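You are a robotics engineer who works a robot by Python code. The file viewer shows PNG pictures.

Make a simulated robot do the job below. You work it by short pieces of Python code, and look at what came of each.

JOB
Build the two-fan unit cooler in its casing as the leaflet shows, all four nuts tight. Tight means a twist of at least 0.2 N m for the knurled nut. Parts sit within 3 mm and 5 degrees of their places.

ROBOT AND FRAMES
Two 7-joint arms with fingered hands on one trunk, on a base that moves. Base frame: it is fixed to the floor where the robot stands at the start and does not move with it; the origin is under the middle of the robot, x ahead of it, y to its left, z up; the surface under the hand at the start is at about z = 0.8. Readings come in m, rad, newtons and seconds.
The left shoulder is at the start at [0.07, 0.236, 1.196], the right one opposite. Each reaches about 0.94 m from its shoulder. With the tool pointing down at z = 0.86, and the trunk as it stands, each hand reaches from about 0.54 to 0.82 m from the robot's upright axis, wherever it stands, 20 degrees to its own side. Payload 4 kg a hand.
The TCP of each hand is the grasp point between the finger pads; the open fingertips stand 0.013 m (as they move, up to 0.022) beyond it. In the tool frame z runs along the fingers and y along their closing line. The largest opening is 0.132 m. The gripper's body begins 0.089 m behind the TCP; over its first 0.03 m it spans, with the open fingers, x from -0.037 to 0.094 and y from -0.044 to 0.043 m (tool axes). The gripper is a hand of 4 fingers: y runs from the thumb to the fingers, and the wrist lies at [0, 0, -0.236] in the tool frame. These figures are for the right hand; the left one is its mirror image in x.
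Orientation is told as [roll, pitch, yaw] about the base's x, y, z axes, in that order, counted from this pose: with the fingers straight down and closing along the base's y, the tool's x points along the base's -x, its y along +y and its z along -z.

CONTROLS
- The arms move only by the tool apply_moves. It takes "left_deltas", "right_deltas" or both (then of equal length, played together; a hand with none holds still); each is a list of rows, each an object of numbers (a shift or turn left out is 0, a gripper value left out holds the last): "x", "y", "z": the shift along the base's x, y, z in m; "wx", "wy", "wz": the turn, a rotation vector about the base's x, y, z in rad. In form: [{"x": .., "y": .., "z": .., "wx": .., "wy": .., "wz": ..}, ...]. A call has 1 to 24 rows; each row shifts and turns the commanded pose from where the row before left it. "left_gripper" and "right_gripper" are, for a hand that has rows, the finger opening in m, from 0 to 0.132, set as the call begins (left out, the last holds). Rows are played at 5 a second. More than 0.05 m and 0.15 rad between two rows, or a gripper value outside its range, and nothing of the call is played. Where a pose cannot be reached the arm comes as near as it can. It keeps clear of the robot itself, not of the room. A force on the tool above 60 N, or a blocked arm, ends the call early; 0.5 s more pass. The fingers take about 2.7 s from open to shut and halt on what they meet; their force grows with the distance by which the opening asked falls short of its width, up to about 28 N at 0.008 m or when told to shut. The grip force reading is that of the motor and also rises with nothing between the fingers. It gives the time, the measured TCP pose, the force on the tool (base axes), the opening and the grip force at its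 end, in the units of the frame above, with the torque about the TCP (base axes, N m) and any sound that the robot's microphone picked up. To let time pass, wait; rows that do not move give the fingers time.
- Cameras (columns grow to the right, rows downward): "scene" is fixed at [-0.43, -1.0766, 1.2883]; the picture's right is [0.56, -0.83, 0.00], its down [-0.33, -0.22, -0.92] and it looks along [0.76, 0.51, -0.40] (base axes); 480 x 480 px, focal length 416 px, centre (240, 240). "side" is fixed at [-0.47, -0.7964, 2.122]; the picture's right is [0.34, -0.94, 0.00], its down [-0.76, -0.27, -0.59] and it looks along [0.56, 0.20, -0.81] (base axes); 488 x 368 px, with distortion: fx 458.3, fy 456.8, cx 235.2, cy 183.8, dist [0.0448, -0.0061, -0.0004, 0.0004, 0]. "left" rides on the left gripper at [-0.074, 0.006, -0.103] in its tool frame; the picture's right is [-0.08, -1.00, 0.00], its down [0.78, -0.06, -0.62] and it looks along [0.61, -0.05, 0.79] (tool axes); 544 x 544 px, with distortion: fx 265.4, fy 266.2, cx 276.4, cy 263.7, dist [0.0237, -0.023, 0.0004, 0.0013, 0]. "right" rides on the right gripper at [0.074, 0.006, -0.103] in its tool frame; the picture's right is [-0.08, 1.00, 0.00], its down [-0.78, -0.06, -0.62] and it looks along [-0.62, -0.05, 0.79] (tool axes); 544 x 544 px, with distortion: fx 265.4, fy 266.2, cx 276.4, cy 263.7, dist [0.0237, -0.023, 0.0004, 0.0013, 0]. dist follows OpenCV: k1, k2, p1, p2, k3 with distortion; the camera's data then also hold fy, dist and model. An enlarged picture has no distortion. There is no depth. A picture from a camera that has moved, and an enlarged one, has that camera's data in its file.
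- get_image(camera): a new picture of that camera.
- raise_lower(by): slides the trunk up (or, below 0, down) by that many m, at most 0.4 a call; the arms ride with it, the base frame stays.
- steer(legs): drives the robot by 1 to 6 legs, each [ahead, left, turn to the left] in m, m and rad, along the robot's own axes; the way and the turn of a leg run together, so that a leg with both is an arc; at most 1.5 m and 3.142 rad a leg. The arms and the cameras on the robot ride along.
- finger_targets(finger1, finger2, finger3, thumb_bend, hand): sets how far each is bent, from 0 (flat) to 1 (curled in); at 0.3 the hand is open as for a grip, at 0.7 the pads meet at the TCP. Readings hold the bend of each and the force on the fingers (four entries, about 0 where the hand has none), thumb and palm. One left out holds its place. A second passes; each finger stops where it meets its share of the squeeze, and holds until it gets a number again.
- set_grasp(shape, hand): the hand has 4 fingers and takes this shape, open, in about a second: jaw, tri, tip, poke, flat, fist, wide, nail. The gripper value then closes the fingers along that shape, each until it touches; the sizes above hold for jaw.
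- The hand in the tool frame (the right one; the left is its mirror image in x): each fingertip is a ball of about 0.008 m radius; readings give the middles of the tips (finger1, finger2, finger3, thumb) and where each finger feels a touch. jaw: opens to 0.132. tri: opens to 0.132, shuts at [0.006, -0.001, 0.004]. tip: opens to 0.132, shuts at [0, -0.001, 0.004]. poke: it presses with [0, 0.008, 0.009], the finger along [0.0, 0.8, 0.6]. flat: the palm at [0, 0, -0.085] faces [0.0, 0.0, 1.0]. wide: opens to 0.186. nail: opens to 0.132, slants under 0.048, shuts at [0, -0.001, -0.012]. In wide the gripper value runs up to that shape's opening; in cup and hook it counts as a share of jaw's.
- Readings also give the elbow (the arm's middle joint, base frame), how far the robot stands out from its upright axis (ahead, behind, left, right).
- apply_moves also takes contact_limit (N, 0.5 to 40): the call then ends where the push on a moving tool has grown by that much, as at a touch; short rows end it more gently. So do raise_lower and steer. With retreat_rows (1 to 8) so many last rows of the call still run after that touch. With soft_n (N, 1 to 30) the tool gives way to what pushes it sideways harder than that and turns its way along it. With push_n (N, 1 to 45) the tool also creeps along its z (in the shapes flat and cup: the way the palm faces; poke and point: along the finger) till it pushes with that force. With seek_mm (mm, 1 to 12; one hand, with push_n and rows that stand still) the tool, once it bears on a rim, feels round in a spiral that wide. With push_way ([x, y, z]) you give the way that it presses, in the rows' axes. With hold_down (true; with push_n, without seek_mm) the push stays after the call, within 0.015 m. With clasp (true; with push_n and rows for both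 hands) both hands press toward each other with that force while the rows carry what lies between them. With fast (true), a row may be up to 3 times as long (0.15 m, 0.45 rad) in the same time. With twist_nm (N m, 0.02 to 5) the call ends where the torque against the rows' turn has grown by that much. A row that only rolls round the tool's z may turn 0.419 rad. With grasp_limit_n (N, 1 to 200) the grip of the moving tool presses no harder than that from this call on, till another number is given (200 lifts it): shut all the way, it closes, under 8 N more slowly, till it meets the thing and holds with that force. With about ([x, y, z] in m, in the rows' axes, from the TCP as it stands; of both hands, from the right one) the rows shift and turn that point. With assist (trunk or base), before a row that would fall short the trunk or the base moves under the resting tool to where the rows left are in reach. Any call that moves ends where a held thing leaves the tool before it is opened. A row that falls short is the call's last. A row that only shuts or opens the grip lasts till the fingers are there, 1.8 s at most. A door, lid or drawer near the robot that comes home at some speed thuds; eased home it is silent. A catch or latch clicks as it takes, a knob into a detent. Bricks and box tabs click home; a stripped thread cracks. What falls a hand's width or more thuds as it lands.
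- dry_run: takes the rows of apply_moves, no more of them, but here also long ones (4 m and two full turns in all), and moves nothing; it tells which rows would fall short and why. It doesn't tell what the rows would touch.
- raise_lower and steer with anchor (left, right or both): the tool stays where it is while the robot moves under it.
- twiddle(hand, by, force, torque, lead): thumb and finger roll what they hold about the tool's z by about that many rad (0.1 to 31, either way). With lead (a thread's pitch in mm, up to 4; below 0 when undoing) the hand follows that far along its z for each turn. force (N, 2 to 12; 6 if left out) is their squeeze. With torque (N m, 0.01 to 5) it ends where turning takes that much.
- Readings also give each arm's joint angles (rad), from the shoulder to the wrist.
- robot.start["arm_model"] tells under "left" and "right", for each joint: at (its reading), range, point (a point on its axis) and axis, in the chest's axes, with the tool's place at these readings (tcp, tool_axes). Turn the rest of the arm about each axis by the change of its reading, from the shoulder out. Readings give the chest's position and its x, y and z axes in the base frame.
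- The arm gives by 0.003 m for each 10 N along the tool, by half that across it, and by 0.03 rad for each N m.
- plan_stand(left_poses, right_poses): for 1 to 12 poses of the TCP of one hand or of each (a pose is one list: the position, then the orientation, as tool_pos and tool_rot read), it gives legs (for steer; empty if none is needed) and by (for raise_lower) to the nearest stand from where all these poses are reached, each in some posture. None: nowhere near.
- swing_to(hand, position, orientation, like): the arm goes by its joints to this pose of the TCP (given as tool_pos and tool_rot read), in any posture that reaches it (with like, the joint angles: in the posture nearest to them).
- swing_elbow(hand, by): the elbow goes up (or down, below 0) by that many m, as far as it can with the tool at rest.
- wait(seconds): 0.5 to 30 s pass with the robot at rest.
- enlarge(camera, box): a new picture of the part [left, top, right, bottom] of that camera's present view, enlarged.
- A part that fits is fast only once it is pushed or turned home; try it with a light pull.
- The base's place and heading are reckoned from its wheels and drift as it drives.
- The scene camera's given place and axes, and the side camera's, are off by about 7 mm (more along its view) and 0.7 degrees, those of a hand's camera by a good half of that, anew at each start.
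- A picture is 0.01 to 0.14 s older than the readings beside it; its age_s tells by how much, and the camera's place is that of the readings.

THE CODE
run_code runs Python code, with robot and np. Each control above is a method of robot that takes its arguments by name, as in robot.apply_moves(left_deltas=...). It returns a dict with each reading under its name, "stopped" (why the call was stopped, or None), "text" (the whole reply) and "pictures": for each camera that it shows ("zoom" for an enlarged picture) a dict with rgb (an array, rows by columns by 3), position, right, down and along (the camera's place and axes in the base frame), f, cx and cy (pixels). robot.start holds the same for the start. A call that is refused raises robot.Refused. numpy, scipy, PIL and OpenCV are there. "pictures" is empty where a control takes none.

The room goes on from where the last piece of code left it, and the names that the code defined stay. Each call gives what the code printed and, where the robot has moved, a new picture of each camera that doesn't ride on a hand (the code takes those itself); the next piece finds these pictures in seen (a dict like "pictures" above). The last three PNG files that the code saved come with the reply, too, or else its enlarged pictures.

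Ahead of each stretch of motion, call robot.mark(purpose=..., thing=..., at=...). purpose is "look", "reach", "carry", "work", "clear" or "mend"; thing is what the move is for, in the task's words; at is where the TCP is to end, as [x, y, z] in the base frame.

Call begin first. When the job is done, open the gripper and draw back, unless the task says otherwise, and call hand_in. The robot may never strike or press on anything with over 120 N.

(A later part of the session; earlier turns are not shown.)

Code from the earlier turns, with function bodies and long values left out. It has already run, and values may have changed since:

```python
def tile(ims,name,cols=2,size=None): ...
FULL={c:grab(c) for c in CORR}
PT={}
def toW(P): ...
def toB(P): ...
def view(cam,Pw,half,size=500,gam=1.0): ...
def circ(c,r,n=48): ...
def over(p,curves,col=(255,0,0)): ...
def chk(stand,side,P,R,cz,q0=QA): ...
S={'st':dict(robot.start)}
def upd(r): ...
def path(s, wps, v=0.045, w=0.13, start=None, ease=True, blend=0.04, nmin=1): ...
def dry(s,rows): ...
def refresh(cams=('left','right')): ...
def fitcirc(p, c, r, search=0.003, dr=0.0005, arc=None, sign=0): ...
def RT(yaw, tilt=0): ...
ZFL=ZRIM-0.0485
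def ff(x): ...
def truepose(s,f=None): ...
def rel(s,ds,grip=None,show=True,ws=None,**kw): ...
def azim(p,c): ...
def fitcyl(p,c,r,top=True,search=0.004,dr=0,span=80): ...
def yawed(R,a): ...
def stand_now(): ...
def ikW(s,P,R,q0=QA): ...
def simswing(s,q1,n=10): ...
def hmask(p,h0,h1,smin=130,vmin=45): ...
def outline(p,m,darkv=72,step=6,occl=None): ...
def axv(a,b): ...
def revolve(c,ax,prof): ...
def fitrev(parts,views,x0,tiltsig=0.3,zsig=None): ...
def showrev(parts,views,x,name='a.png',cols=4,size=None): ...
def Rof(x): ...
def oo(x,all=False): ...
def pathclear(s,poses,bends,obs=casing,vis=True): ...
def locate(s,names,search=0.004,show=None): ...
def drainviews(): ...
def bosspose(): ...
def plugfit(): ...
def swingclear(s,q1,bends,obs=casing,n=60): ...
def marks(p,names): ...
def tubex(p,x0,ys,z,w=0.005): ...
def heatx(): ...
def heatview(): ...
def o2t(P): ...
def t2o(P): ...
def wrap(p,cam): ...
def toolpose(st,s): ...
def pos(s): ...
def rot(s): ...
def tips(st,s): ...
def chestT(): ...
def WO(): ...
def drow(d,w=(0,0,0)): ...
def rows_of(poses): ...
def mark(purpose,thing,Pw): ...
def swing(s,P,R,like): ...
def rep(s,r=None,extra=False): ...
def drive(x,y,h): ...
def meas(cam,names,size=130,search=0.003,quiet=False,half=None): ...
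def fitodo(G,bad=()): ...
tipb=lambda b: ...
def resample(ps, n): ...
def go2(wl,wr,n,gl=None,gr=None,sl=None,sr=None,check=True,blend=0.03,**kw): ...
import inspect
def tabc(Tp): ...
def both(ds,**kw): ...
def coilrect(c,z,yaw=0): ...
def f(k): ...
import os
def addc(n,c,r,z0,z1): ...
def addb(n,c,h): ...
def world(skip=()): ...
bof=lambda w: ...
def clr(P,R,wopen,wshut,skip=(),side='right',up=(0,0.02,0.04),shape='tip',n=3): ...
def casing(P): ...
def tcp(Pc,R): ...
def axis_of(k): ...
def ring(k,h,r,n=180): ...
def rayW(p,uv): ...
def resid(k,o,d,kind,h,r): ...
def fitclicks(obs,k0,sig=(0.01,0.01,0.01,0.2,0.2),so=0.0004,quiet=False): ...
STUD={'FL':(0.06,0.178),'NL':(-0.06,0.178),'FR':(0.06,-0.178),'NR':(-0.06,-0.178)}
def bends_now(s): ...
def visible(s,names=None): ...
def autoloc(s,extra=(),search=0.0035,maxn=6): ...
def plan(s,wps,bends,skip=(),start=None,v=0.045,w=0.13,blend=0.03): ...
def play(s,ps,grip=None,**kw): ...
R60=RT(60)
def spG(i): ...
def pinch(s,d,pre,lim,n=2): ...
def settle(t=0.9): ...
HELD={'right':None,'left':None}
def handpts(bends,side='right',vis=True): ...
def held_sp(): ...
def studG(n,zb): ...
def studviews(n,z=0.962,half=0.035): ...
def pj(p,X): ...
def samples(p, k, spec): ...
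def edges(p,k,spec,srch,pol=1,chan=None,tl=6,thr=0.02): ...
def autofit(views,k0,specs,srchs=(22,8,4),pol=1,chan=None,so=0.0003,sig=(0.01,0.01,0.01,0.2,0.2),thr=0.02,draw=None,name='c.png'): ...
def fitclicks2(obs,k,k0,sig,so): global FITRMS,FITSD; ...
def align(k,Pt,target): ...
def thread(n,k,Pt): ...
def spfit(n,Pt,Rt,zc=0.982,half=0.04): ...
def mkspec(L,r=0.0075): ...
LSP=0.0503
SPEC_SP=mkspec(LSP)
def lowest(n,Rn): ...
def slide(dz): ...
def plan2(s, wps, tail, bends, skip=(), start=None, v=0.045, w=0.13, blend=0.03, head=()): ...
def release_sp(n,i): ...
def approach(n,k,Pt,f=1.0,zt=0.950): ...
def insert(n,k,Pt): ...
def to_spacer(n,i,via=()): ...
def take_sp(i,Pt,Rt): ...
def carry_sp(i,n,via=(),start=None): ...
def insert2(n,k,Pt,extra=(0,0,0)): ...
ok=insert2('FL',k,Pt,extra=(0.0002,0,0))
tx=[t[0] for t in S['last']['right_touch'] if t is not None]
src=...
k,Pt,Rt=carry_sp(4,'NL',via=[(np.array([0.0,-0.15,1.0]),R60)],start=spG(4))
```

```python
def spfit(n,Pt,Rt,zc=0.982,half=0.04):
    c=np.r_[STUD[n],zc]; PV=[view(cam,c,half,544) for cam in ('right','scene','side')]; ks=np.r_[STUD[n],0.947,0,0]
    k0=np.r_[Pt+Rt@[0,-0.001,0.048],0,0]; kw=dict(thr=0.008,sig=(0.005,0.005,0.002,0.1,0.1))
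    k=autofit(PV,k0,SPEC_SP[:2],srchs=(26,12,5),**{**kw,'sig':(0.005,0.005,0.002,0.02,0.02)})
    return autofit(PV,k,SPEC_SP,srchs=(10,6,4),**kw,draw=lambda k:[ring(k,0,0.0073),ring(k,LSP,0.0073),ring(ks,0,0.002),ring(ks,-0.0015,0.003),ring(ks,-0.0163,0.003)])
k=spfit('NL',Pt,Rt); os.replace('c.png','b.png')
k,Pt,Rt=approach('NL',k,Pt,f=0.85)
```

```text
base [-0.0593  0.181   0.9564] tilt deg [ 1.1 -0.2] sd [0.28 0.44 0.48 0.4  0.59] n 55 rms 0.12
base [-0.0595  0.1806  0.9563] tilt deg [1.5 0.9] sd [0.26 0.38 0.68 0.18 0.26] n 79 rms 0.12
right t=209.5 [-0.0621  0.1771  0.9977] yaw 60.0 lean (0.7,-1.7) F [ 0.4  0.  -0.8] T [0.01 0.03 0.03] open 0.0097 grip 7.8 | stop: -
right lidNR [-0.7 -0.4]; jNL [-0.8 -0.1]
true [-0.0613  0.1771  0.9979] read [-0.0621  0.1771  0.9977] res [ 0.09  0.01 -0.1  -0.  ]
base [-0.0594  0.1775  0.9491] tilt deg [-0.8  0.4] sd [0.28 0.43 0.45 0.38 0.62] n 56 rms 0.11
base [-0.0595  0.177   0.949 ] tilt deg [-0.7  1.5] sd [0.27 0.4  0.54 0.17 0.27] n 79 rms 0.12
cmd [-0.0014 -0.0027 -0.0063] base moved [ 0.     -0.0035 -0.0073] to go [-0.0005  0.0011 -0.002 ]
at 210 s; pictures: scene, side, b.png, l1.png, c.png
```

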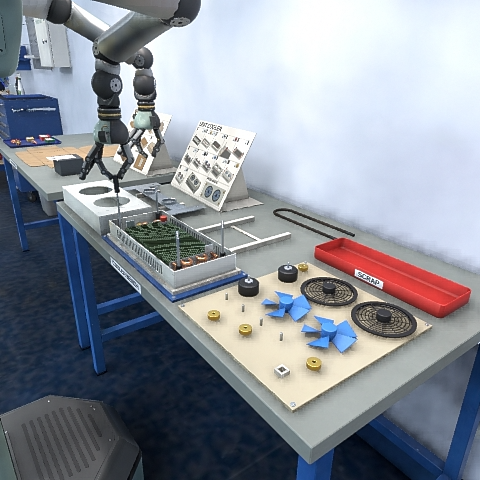

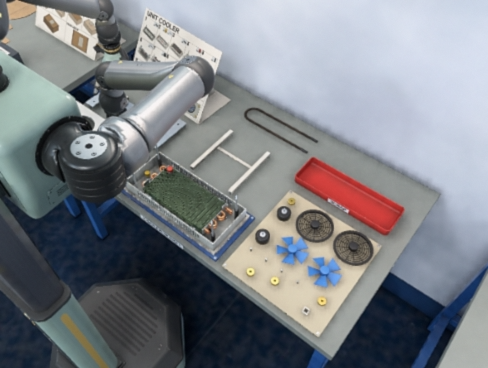

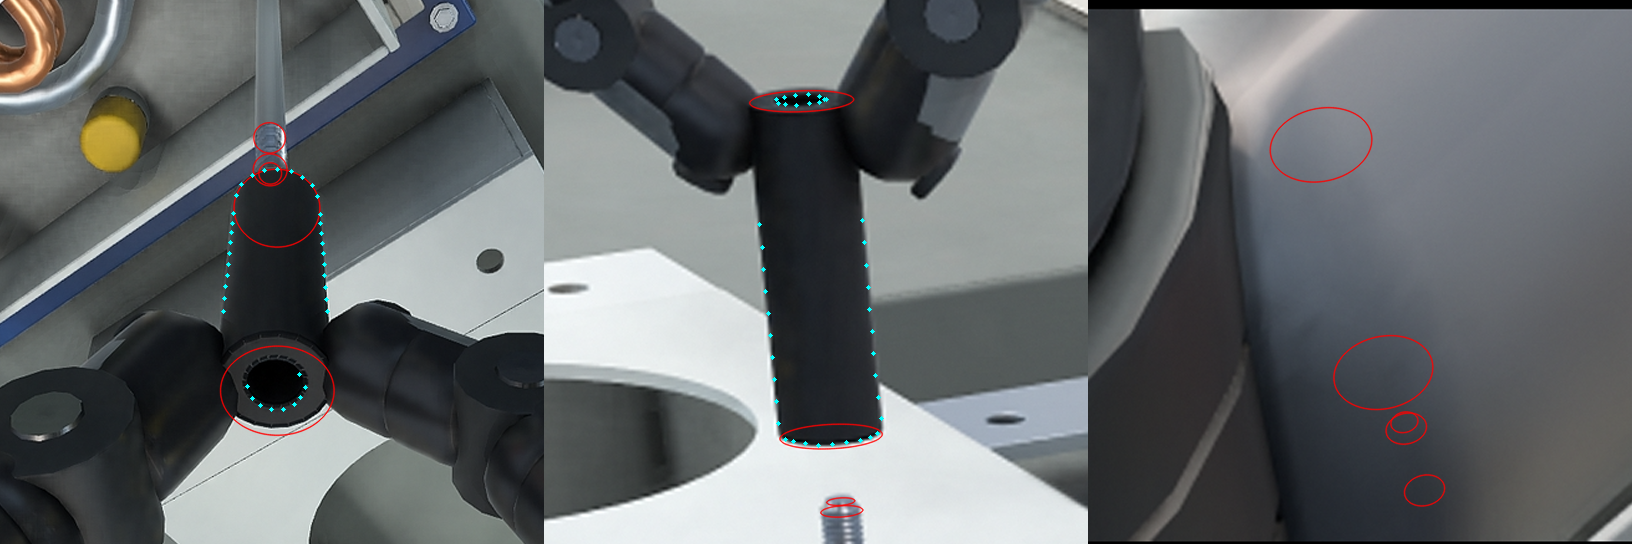

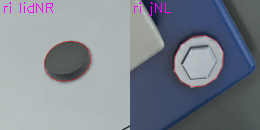

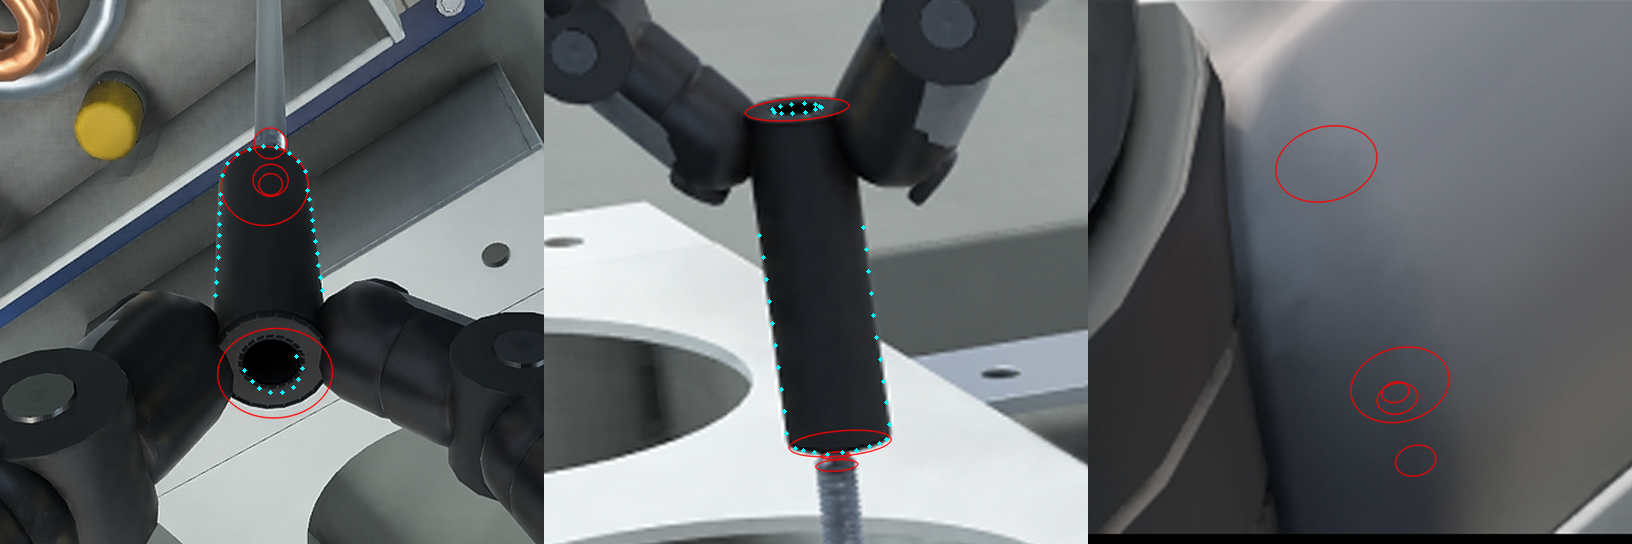

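```python
k[:2]=[-0.0594,0.1774]
ok=insert('NL',k,Pt); settle(0.5)
tile([p['rgb'] for p in studviews('NL',0.87 if ok else 0.955,0.05)],'c.png',3)
```

```text
right t=211.6 [-0.0648  0.1769  0.9816] yaw 60.0 lean (0.4,-2.1) F [0.3 0.  0. ] T [ 0.   -0.04  0.01] open 0.0097 grip 7.3 | stop: -
z 0.9809147166279443 -> 0.8785000000000015 ('wallN', np.float64(2.6))
right t=214.4 [-0.0617  0.1764  0.8783] yaw 60.0 lean (0.4,-2.1) F [2.5 0.2 0.8] T [ 0.01 -0.03  0.  ] open 0.0095 grip 8.5 | stop: -
   q [1.28, -0.12, -2.11, 1.52, -1.02, -0.26, 0.61] cz 1.4469 ff [0.0, 6.1, 0.0, 0.1, 8.0, 0.0] tips(mm) [[22.5, 77.9, 3.7], [0.5, 10.7, 5.2], [-22.9, 84.0, 1.8], [-1.5, -14.8, 3.2]]
   touch [None, [0.6, 5.3, 4.6], None, [-0.3, -8.2, 3.3]]
at 214 s; pictures: scene, side, c.png
```

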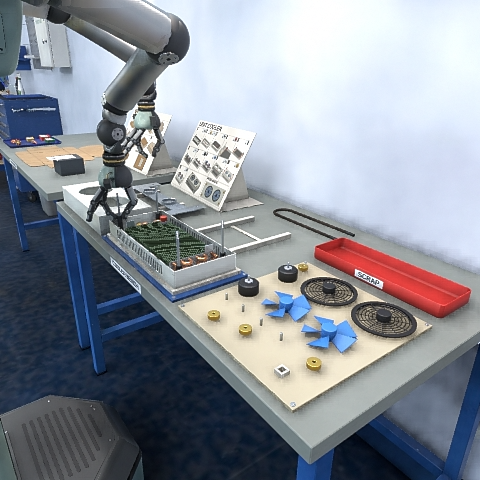

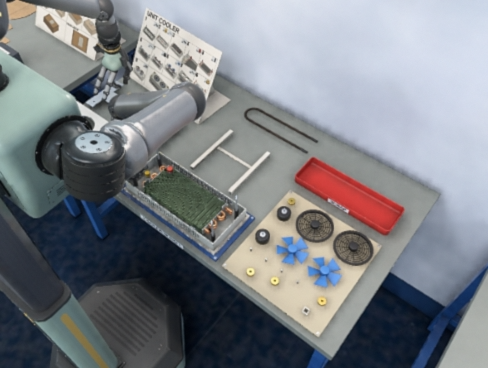

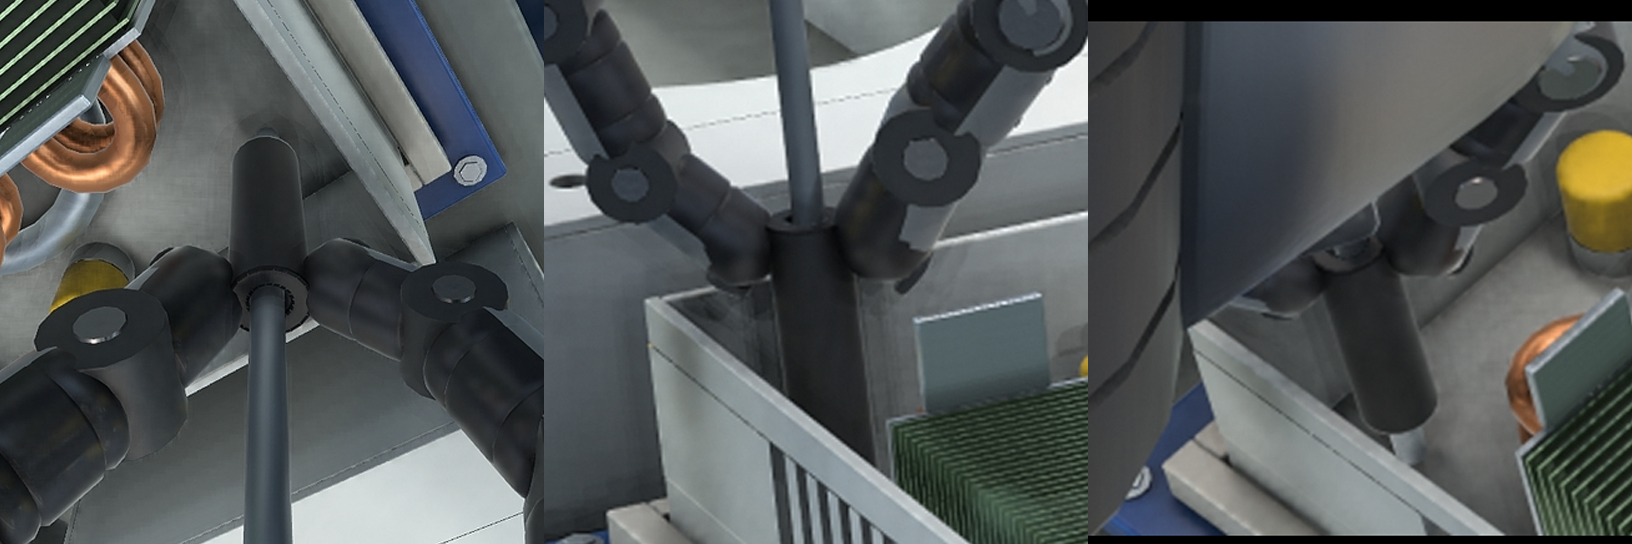

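```python
mark('clear','spacer 4',pos('right')+[0,0,0.09]); rel('right',[(0.0012,0.0003,0),(0,0,0),(0,0,0),(0,0,0)],grip=0.021,show=False); HELD['right']=None; addc('spFNL',STUD['NL'],0.0075,ZFL,0.866); settle(); rep('right',extra=True)
ql=np.array(S['st']['left_joint angles']); stand,cz=stand_now(); print(stand,cz)
for n,P,R_ in [('bridge',(0.195,0.45,0.824),RT(90)),('br hi',(0,0,0.97),RT(90)),('br lo',(0,0,0.87),RT(90)),('lid',(-0.015,0.444,0.85),RT(90)),('lidhi',(-0.015,0.444,1.01),RT(90)),('lidhi2',(0,0,1.01),RT(90))]:
    o=[]
    for cz_ in (1.36,1.40,1.42,1.44):
        q,e,mg,_=chk(stand,'left',P,R_,cz_,ql); o.append('e%.3f m%.2f q4 %.2f q7 %.1f'%(e,np.min(mg[:6]),q[3],q[6]))
    print('%-6s'%n,' | '.join(o))
refresh(('left','right')); print(visible('left')); tile([FULL['left']['rgb'],view('right',np.r_[STUD['NL'],0.865],0.04,544)['rgb']],'c.png',2)
```

```text
right t=215.7 [-0.0615  0.1767  0.8785] yaw 60.0 lean (0.4,-2.1) F [ 0.4 -0.1  0.2] T [-0.02  0.02  0.01] open 0.0208 grip 0.1 | stop: -
   q [1.28, -0.12, -2.11, 1.52, -1.02, -0.26, 0.61] cz 1.4458 ff [0.0, 0.0, 0.0, 0.0, 0.2, 0.0] tips(mm) [[22.8, 89.2, -2.1], [0.3, 18.2, 6.0], [-22.7, 90.7, -2.8], [-0.2, -21.2, 3.1]]
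   meanF [ 0.2  0.3 -0.1](np.float64(-0.4049844085865617), np.float64(0.0872865155660671), np.float64(0.7268704152268447)) 1.4457999999999998
bridge e0.000 m0.32 q4 0.89 q7 -1.3 | e0.000 m0.36 q4 0.71 q7 -1.4 | e0.000 m0.38 q4 0.59 q7 -1.5 | e0.000 m0.40 q4 0.43 q7 -1.5
br hi  e0.000 m0.29 q4 1.66 q7 0.2 | e0.000 m0.28 q4 1.59 q7 0.1 | e0.000 m0.28 q4 1.55 q7 0.1 | e0.000 m0.27 q4 1.51 q7 0.0
br lo  e0.000 m0.26 q4 1.46 q7 -0.0 | e0.000 m0.24 q4 1.35 q7 -0.1 | e0.000 m0.24 q4 1.28 q7 -0.2 | e0.000 m0.24 q4 1.21 q7 -0.3
lid    e0.000 m0.32 q4 1.90 q7 -0.9 | e0.000 m0.39 q4 1.80 q7 -1.0 | e0.000 m0.42 q4 1.75 q7 -1.0 | e0.000 m0.45 q4 1.69 q7 -1.1
lidhi  e0.000 m0.08 q4 2.17 q7 -0.7 | e0.000 m0.13 q4 2.12 q7 -0.7 | e0.000 m0.16 q4 2.09 q7 -0.7 | e0.000 m0.19 q4 2.06 q7 -0.8
lidhi2 e0.000 m0.29 q4 1.71 q7 0.2 | e0.000 m0.29 q4 1.66 q7 0.2 | e0.000 m0.29 q4 1.63 q7 0.2 | e0.000 m0.28 q4 1.59 q7 0.1
[]
at 216 s; pictures: scene, side, c.png
```

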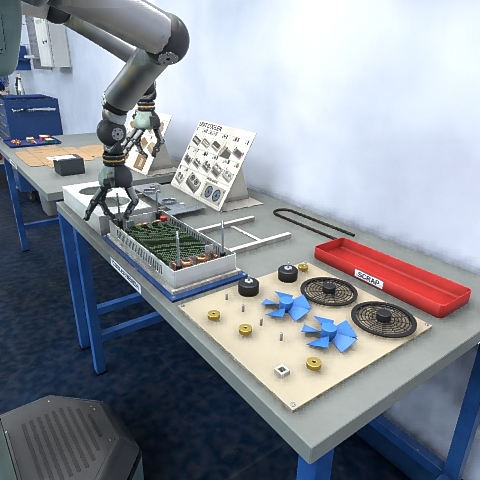

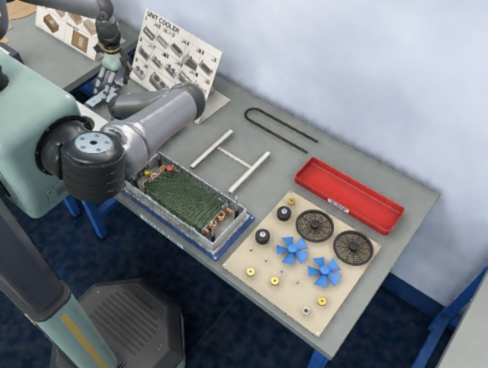

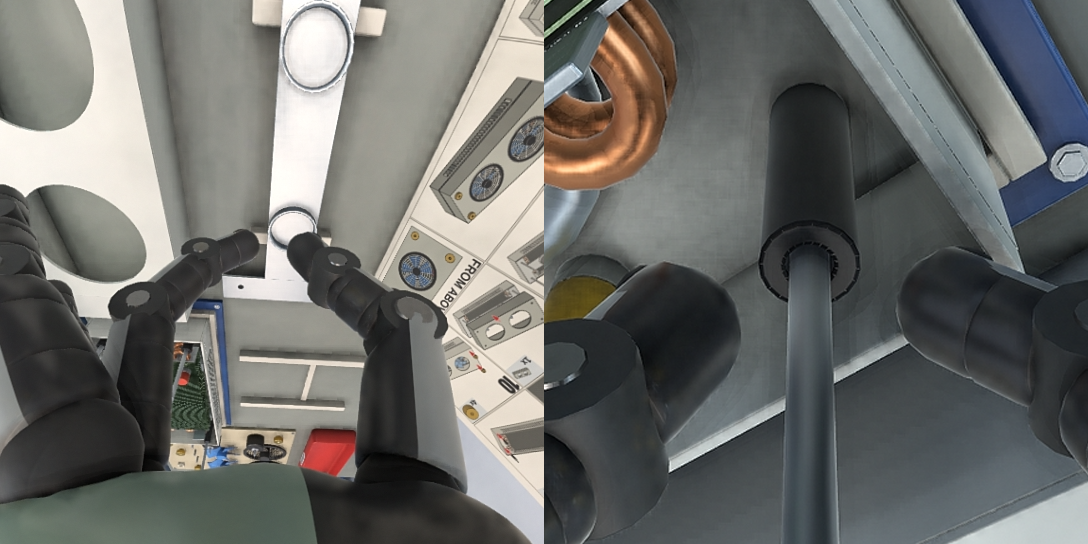

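```python
Pl,Rl=locate('left',['brNR','jFL'],search=0.004,show='l1.png')
bc=np.mean([toW(PT[n]) for n in ['brNR','brFR','brNL','brFL']],0); print(bc,[toW(PT[n]) for n in ['brNR','brFR','brNL','brFL']])
pa=view('left',bc+[0,0.045,0],0.075,700); pb=view('scene',np.array([0.254,0.262,0.822]),0.03,500); pc=view('side',bc+[0,0,0],0.1,600)
beam=lambda w,z:[np.array([[bc[0]+s*w,bc[1]-0.15,z],[bc[0]+s*w,bc[1]+0.15,z]]) for s in (1,-1)]
rg=[circ(np.r_[bc[0],bc[1]+s*0.08,0.8309],r) for s in (1,-1) for r in (0.0225,0.026)]
tile([over(pa,beam(0.0275,0.8223)+rg),over(pc,beam(0.0275,0.8223)+rg),pb['rgb']],'c.png',3)
print(dry('left',rows_of(path('left',[(np.array([0.195,0.45,0.823]),RT(90))]))))
```

```text
left brNR [-1.9 -0.8]; jFL [-1.8 -0.2]
true [0.1711 0.4524 0.9849] read [0.1695 0.4505 0.9856] res [ 0.08 -0.21 -0.05  0.2 ]
[0.1947 0.4495 0.8223] [array([0.1348, 0.2719, 0.8223]), array([0.2542, 0.2704, 0.8223]), array([0.1349, 0.6279, 0.8222]), array([0.2549, 0.628 , 0.8223])]
every row is in reach
at 216 s; pictures: scene, side, l1.png
```

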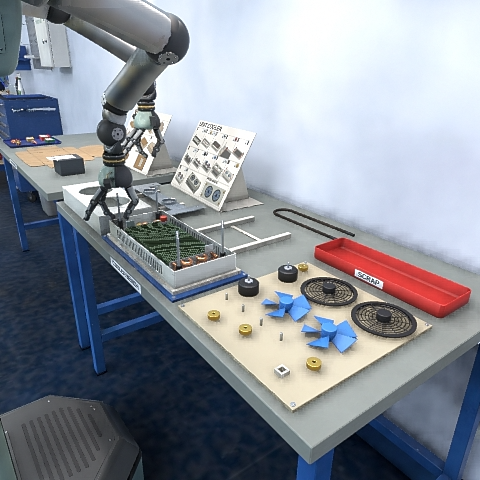

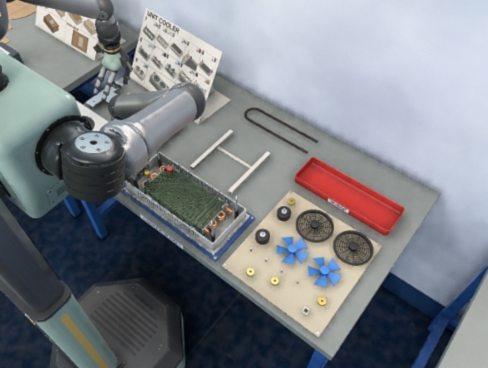

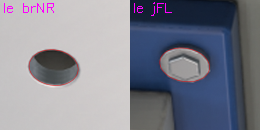

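View /tmp/c.png

```text
The path /tmp/c.png does not exist. Please provide a valid path.
```

```python
print(os.getcwd()); tile([over(pa,beam(0.0275,0.8223)+rg),over(pc,beam(0.0275,0.8223)+rg),pb['rgb']],'b.png',3)
```

```text
/workdir/runs/start0
at 216 s; pictures: none, as the robot has not moved
```

```python
tile([over(pa,beam(0.0275,0.8223)+rg),over(pc,beam(0.0275,0.8223)+rg),pb['rgb']],'a.png',2)
```

```text
at 216 s; pictures: a.png
```

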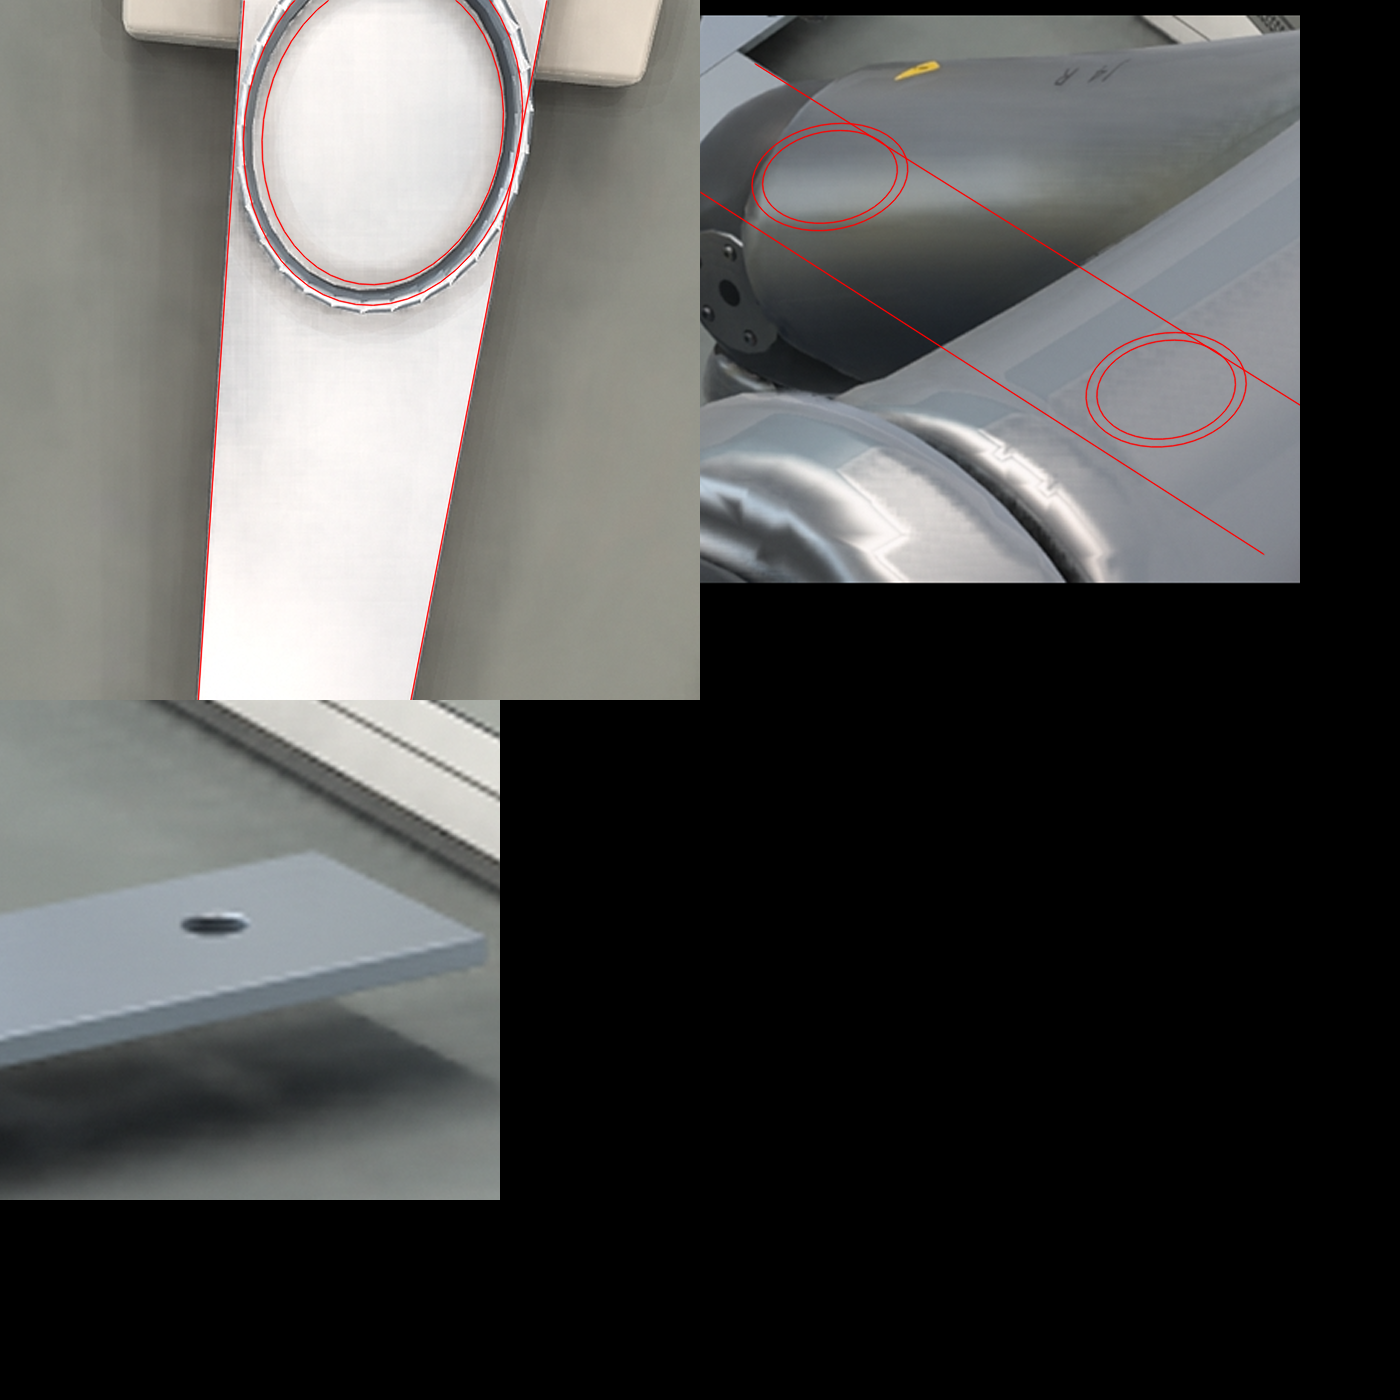

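```python
bc=np.array([0.1949,0.4499,0.8223]); R90=RT(90)
brG=np.array([bc[0]-0.001,bc[1],0.8232])
m1=toW(PT['m1']); P0=pos('right'); R0=rot('right')
wr=[(np.r_[P0[:2],0.982],R0),(np.array([0.0,-0.05,0.985]),RT(72)),(np.array([0.045,-0.27,0.98]),R90),(np.array([m1[0],m1[1],0.945]),R90)]
pr_=resample(path('right',wr,v=0.004,w=0.0125,ease=False,blend=0.025),18)
print(pathclear('right',pr_,tipb(bof(0.025)),obs=world(('spFNL',))), pathclear('right',pr_[3:],tipb(bof(0.058)),obs=world(('spFNL',))))
tl=[0.012,0.009,0.006,0.004,0.002,0.001]
pl_=resample(path('left',[(brG+[0,0,0.09],R90),(brG+[0,0,0.012+sum(tl)],R90)],v=0.004,w=0.0125,ease=False,blend=0.03,start=(Pl,Rl)),12)
for dz in tl: pl_.append((pl_[-1][0]-[0,0,dz],R90))
print(len(pl_),len(pr_),robot.dry_run(left_deltas=rows_of(pl_),right_deltas=rows_of(pr_))['text'].split('\n')[0])
```

```text
(0.0087, 'wallN', 35, array([-0.0615,  0.1767,  0.8844])) (0.0215, 'studFR', 71, array([ 0.0261, -0.1778,  0.9821]))
19 19 every row is in reach
at 216 s; pictures: scene, side
```

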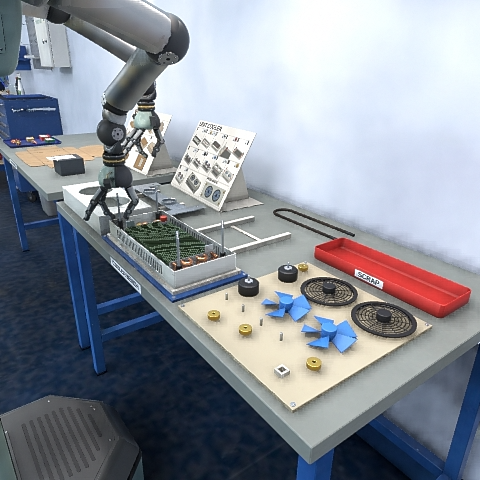

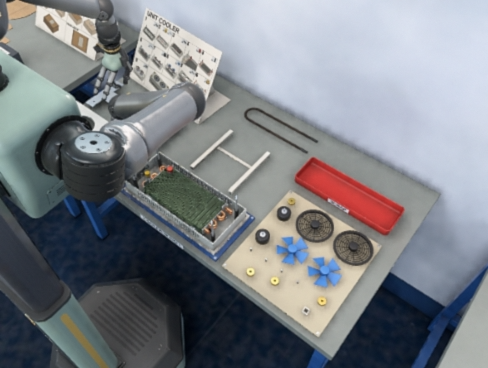

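```python
mark('reach','fan bridge',brG)
upd(robot.set_grasp(shape='jaw',hand='left')); rep('left',extra=True)
upd(robot.apply_moves(left_deltas=rows_of(pl_),right_deltas=rows_of(pr_),left_gripper=0.076,right_gripper=0.03)); settle(); rep('left',extra=True); rep('right')
refresh(); print(visible('left'),visible('right'))
tile([FULL['left']['rgb'],FULL['right']['rgb']],'all.png',2)
```

```text
left t=216.6 [0.1696 0.4505 0.9855] yaw 90.1 lean (0.3,0.5) F [-0.   0.4  0.4] T [ 0.04  0.   -0.02] open 0.1319 grip 0.0 | stop: -
   q [1.63, 0.71, -2.21, 1.33, -1.0, 0.18, -0.93] cz 1.4458 ff [0.0, 0.0, 0.1, 0.0, 0.0, 0.1] tips(mm) [[-23.7, 74.8, 4.9], [0.5, 72.1, 5.9], [22.9, 75.2, 4.9], [0.2, -73.5, 5.7]]
left t=220.8 [0.1941 0.4468 0.8362] yaw 90.2 lean (0.2,0.1) F [-0.3 -0.  -0.2] T [-0.01 -0.01 -0.01] open 0.0766 grip 0.0 | stop: -
   q [1.26, 0.44, -2.2, 0.75, -0.81, 0.3, -1.06] cz 1.4422 ff [0.1, 0.0, 0.0, 0.0, 0.0, 0.0] tips(mm) [[-22.6, 46.3, 5.0], [-0.7, 46.8, 5.6], [23.3, 45.4, 5.7], [-0.1, -47.2, 3.7]]
right t=220.8 [ 0.0523 -0.2929  0.9453] yaw 90.1 lean (-0.1,0.1) F [-0.3 -1.  -0.2] T [ 0.01 -0.01 -0.03] open 0.0296 grip 0.1 | stop: -
['brNR'] ['nut1', 'nut4', 'bNL', 'bFL', 'jNR']
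at 221 s; pictures: scene, side, all.png
```

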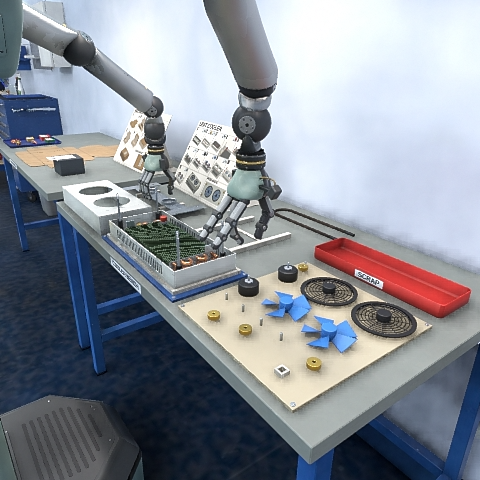

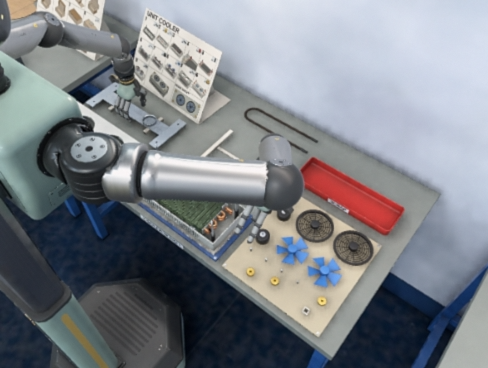

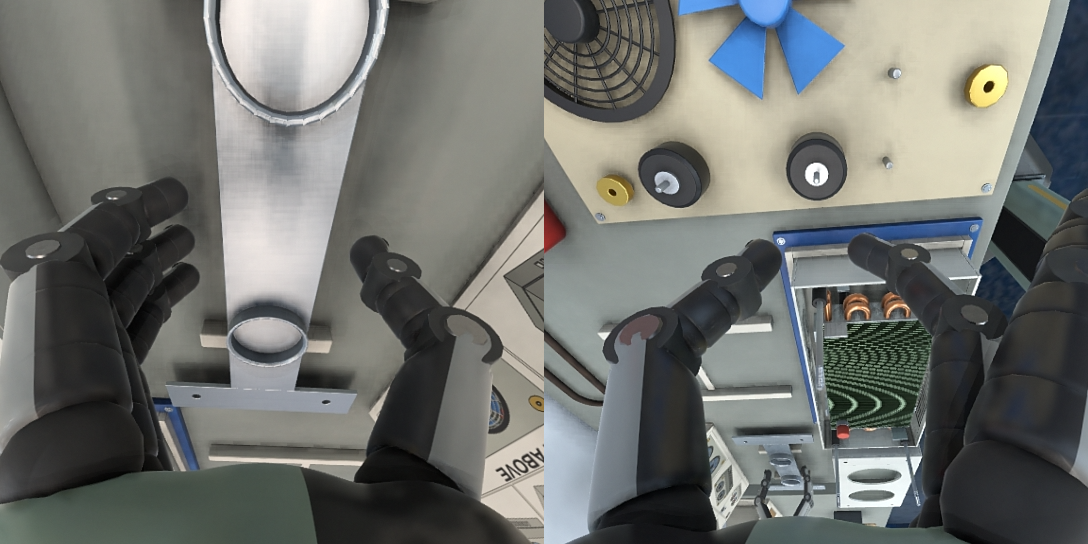

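```python
cL=np.r_[bc[0],bc[1]+0.08,0.8309]; cR=np.r_[bc[0],bc[1]-0.08,0.8309]
for r0 in (0.0245,0.0262,0.0277):
    print(r0,fitcirc(pa,cL,r0,0.0015,dr=0.0006,arc=(170,370)))
PT['brFR']=toB(np.array([0.2548,0.2719,0.8223]))
Pl,Rl=locate('left',['brNR','brFR'],search=0.004,show='l1.png')
pa2=view('left',bc+[0,0.04,0],0.05,600); pa3=view('left',cR,0.04,600)
rg=[circ(c,r) for c in (cL,cR) for r in (0.0245,0.0277)]
tile([over(p,beam(0.028,0.8223)+rg) for p in (pa2,pa3)],'a.png',2)
```

```text
0.0245 (array([0.1939, 0.5299, 0.8309]), np.float64(0.023759375000000003), np.float64(0.514066376327732))
0.0262 (array([0.1951, 0.5292, 0.8309]), np.float64(0.026453125000000004), np.float64(0.37933645179078046))
0.0277 (array([0.1947, 0.5299, 0.8309]), np.float64(0.027156249999999996), np.float64(0.41476897825866266))
left brNR [-2.  -2.6]; brFR [-1.1 -3.1]
true [0.1946 0.4491 0.8359] read [0.1941 0.4468 0.8362] res [-0.01  0.06  0.04 -0.08]
at 221 s; pictures: l1.png, a.png
```

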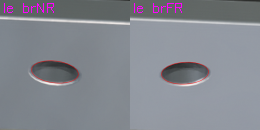

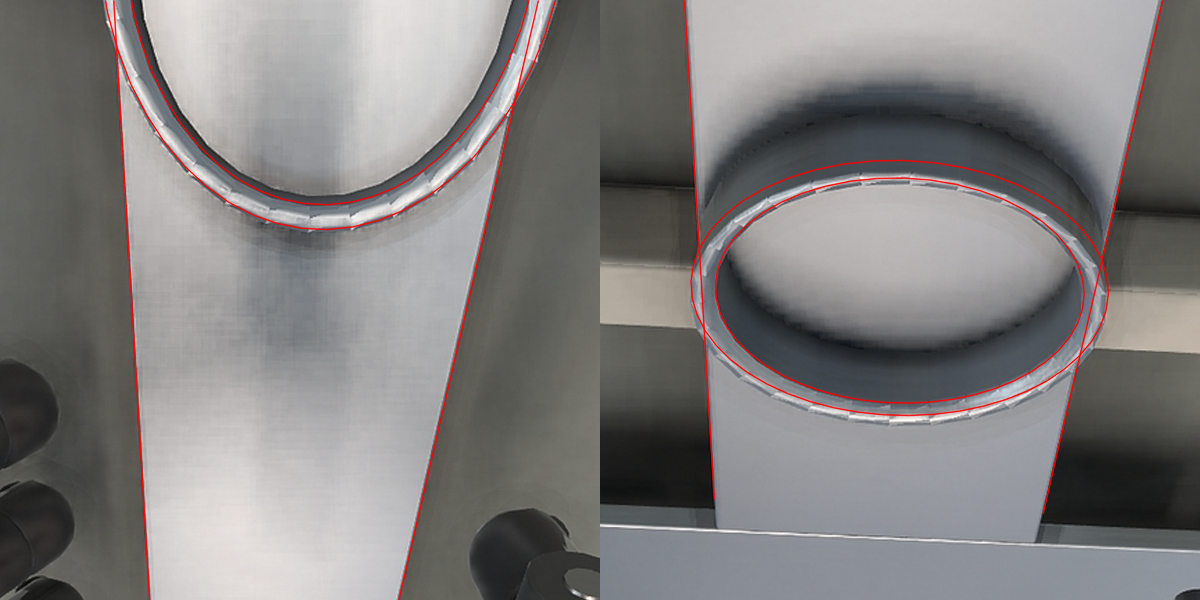

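```python
brG=np.array([bc[0]-0.0005,bc[1],0.8238]); d=brG-Pl
rel('left',[d*[1,1,0.5],d*[0,0,0.33],d*[0,0,0.17]],grip=0.066); settle(0.6)
Pl,Rl=locate('left',['brNR','brFR'],search=0.004); print(brG-Pl); rep('left',extra=True)
tp=np.array(S['st']['left_fingertips'])@Rl.T+Pl; print(tp)
refresh(('left',)); tile([view('scene',bc,0.05,544)['rgb'],over(view('left',bc,0.05,544),beam(0.028,0.8223))],'a.png',2)
```

```text
left t=222.3 [0.1921 0.4474 0.8236] yaw 90.2 lean (0.2,-0.1) F [-0.5 -0.6 -0.1] T [0.02 0.02 0.01] open 0.0657 grip 0.1 | stop: -
left brNR [-2.3 -4.5]; brFR [-1.1 -4.6]
true [0.1942 0.4496 0.8228] read [0.1921 0.4474 0.8236] res [-0.04  0.01  0.07 -0.04]
[0.0002 0.0003 0.001 ]
left t=222.3 [0.1921 0.4474 0.8236] yaw 90.2 lean (0.2,-0.1) F [-0.5 -0.6 -0.1] T [0.02 0.02 0.01] open 0.0657 grip 0.1 | stop: -
   q [1.22, 0.41, -2.21, 0.69, -0.79, 0.33, -1.06] cz 1.4422 ff [0.0, 0.1, 0.0, 0.0, 0.0, 0.1] tips(mm) [[-22.5, 40.7, 4.2], [0.1, 40.0, 4.3], [22.5, 40.6, 4.2], [-0.1, -42.2, 4.0]]
[[0.1534 0.472  0.8187]
 [0.1542 0.4494 0.8186]
 [0.1536 0.427  0.8187]
 [0.2364 0.4498 0.8186]]
at 222 s; pictures: scene, side, a.png
```

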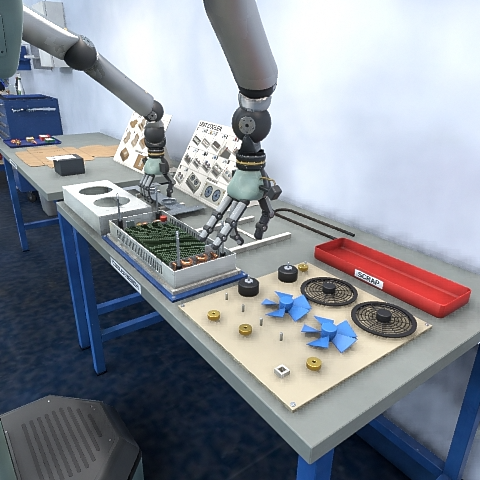

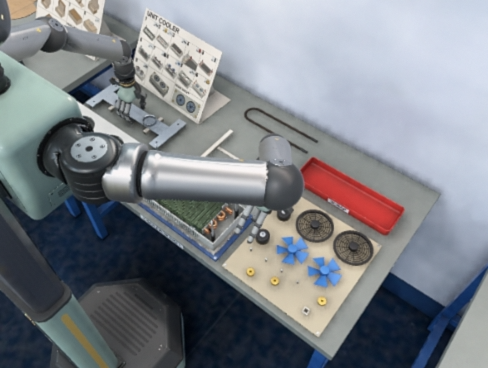

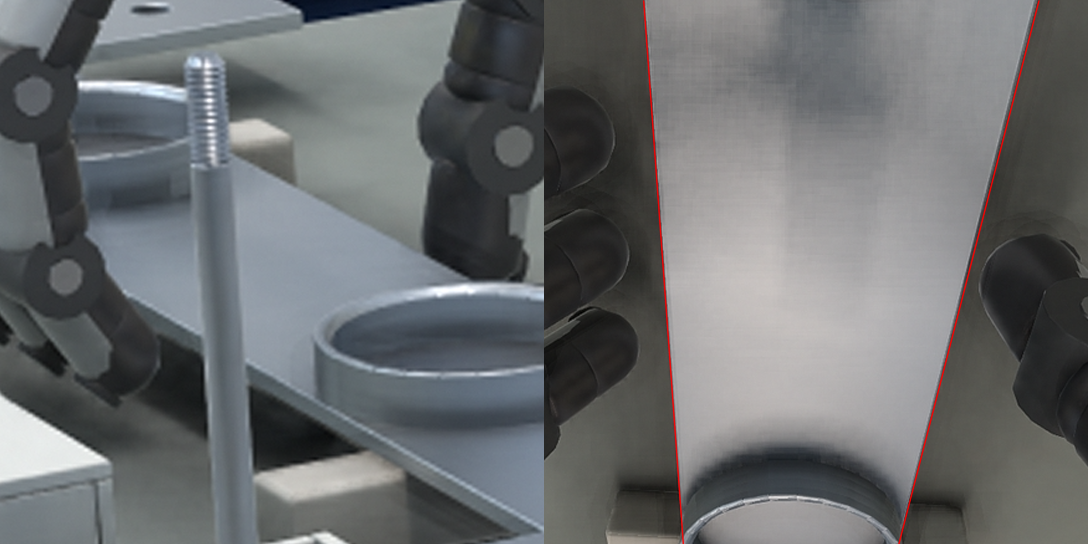

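```python
rel('left',[(0,0,0)],grip=0.0,grasp_limit_n=22,show=False); rep('left',extra=True); settle(0.6)
refresh(('left',)); tile([view('scene',bc,0.05,544)['rgb'],over(view('left',bc,0.05,544),beam(0.028,0.8223))],'a.png',2)
g,ims=meas('scene',['brFR','brFL','brNL']); tile(ims,'l1.png',3)
```

```text
left t=223.6 [0.1921 0.4475 0.8235] yaw 90.2 lean (0.2,0.1) F [ 0.2 -1.3 -0.2] T [-0.02  0.08 -0.03] open 0.0504 grip 21.8 | stop: -
   q [1.22, 0.41, -2.21, 0.69, -0.79, 0.33, -1.06] cz 1.4422 ff [4.4, 4.3, 4.5, 0.1, 13.9, 0.1] tips(mm) [[-23.8, 32.2, 6.0], [1.0, 31.9, 5.1], [22.5, 32.8, 4.4], [0.1, -35.5, 3.4]]
   meanF [-0.  -0.1  0.2]   touch [[-22.7, 26.4, 5.9], [0.0, 26.2, 5.0], [22.7, 26.2, 5.0], [0.2, -29.7, 2.5]]
scene brFR [-0.2 -0.4]; brFL [-0.3 -0.4]; brNL [ 0.  -0.1]
at 224 s; pictures: scene, side, a.png, l1.png
```

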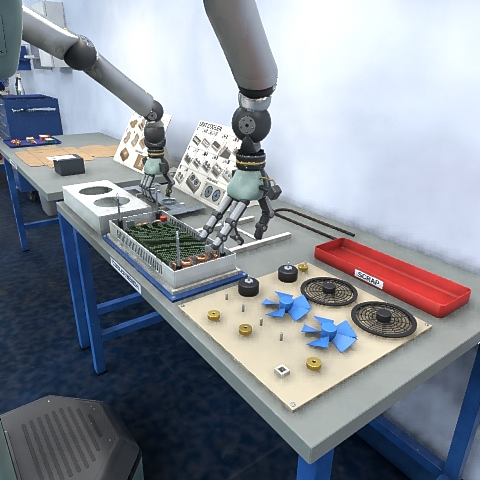

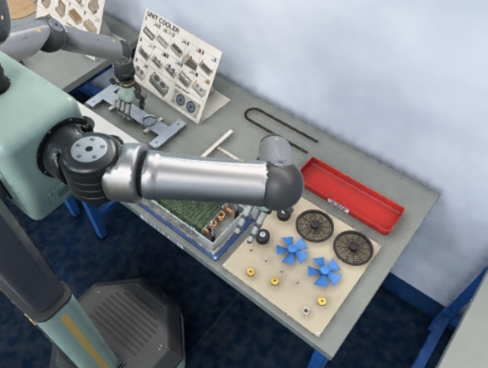

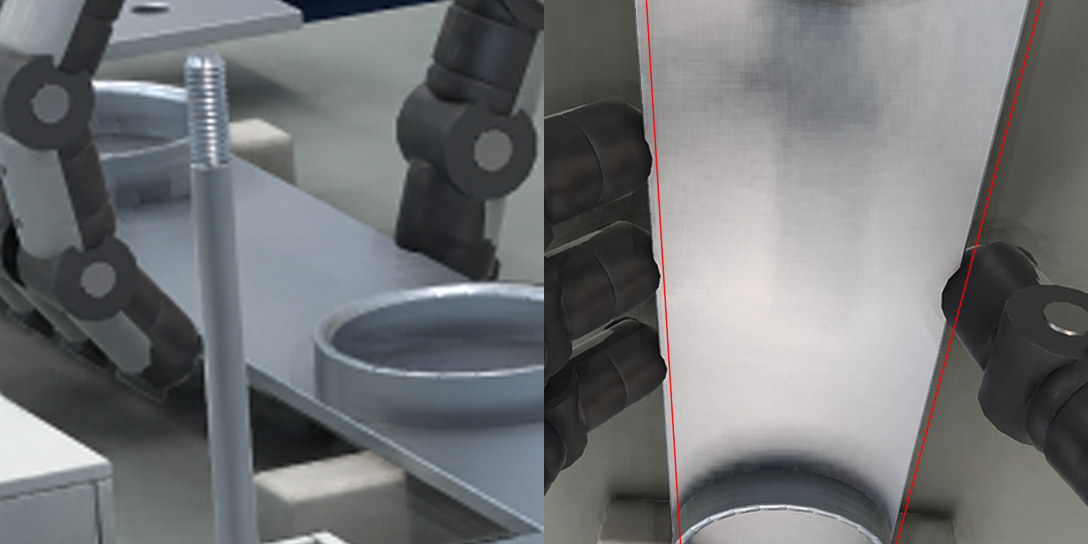

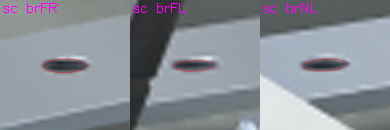

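```python
mark('carry','fan bridge',np.array([0,0,0.872]))
Pl0,Rl0=locate('left',['brNR','brFR'],search=0.004)
rel('left',[(0,0,z) for z in (0.003,0.006,0.010,0.012,0.009)],show=False); settle(); rep('left',extra=True)
HOLES={'NR':(-0.06,-0.178),'FR':(0.06,-0.178),'NL':(-0.06,0.178),'FL':(0.06,0.178)}
refresh(('left',)); ims=[]
for cam,n in (('scene','FR'),('scene','FL'),('scene','NL'),('left','NR'),('left','FR'),('side','NL')):
    c=bc+np.r_[HOLES[n],0.04]; p=view(cam,c,0.02,330); ims.append(over(p,[circ(c,0.004)]))
tile(ims,'a.png',3)
```

```text
left brNR [-2.2 -4.1]; brFR [-1.2 -4.2]
true [0.1942 0.4498 0.8226] read [0.1921 0.4475 0.8235] res [-0.04 -0.    0.08 -0.03]
left t=225.2 [0.1937 0.4485 0.8633] yaw 90.2 lean (0.2,-0.1) F [ 0.7 -0.2 -3.9] T [-0.01 -0.    0.  ] open 0.0502 grip 21.6 | stop: -
   q [1.33, 0.51, -2.18, 0.88, -0.85, 0.25, -1.04] cz 1.442 ff [6.9, 6.8, 6.9, 0.0, 20.7, 0.1] tips(mm) [[-22.9, 31.9, 5.2], [1.0, 31.9, 5.1], [22.5, 32.8, 4.4], [0.1, -35.5, 3.4]]
   touch [[-23.2, 25.9, 4.8], [0.3, 25.5, 4.5], [22.3, 26.1, 5.2], [-0.5, -29.7, 2.7]]
at 225 s; pictures: scene, side, a.png
```

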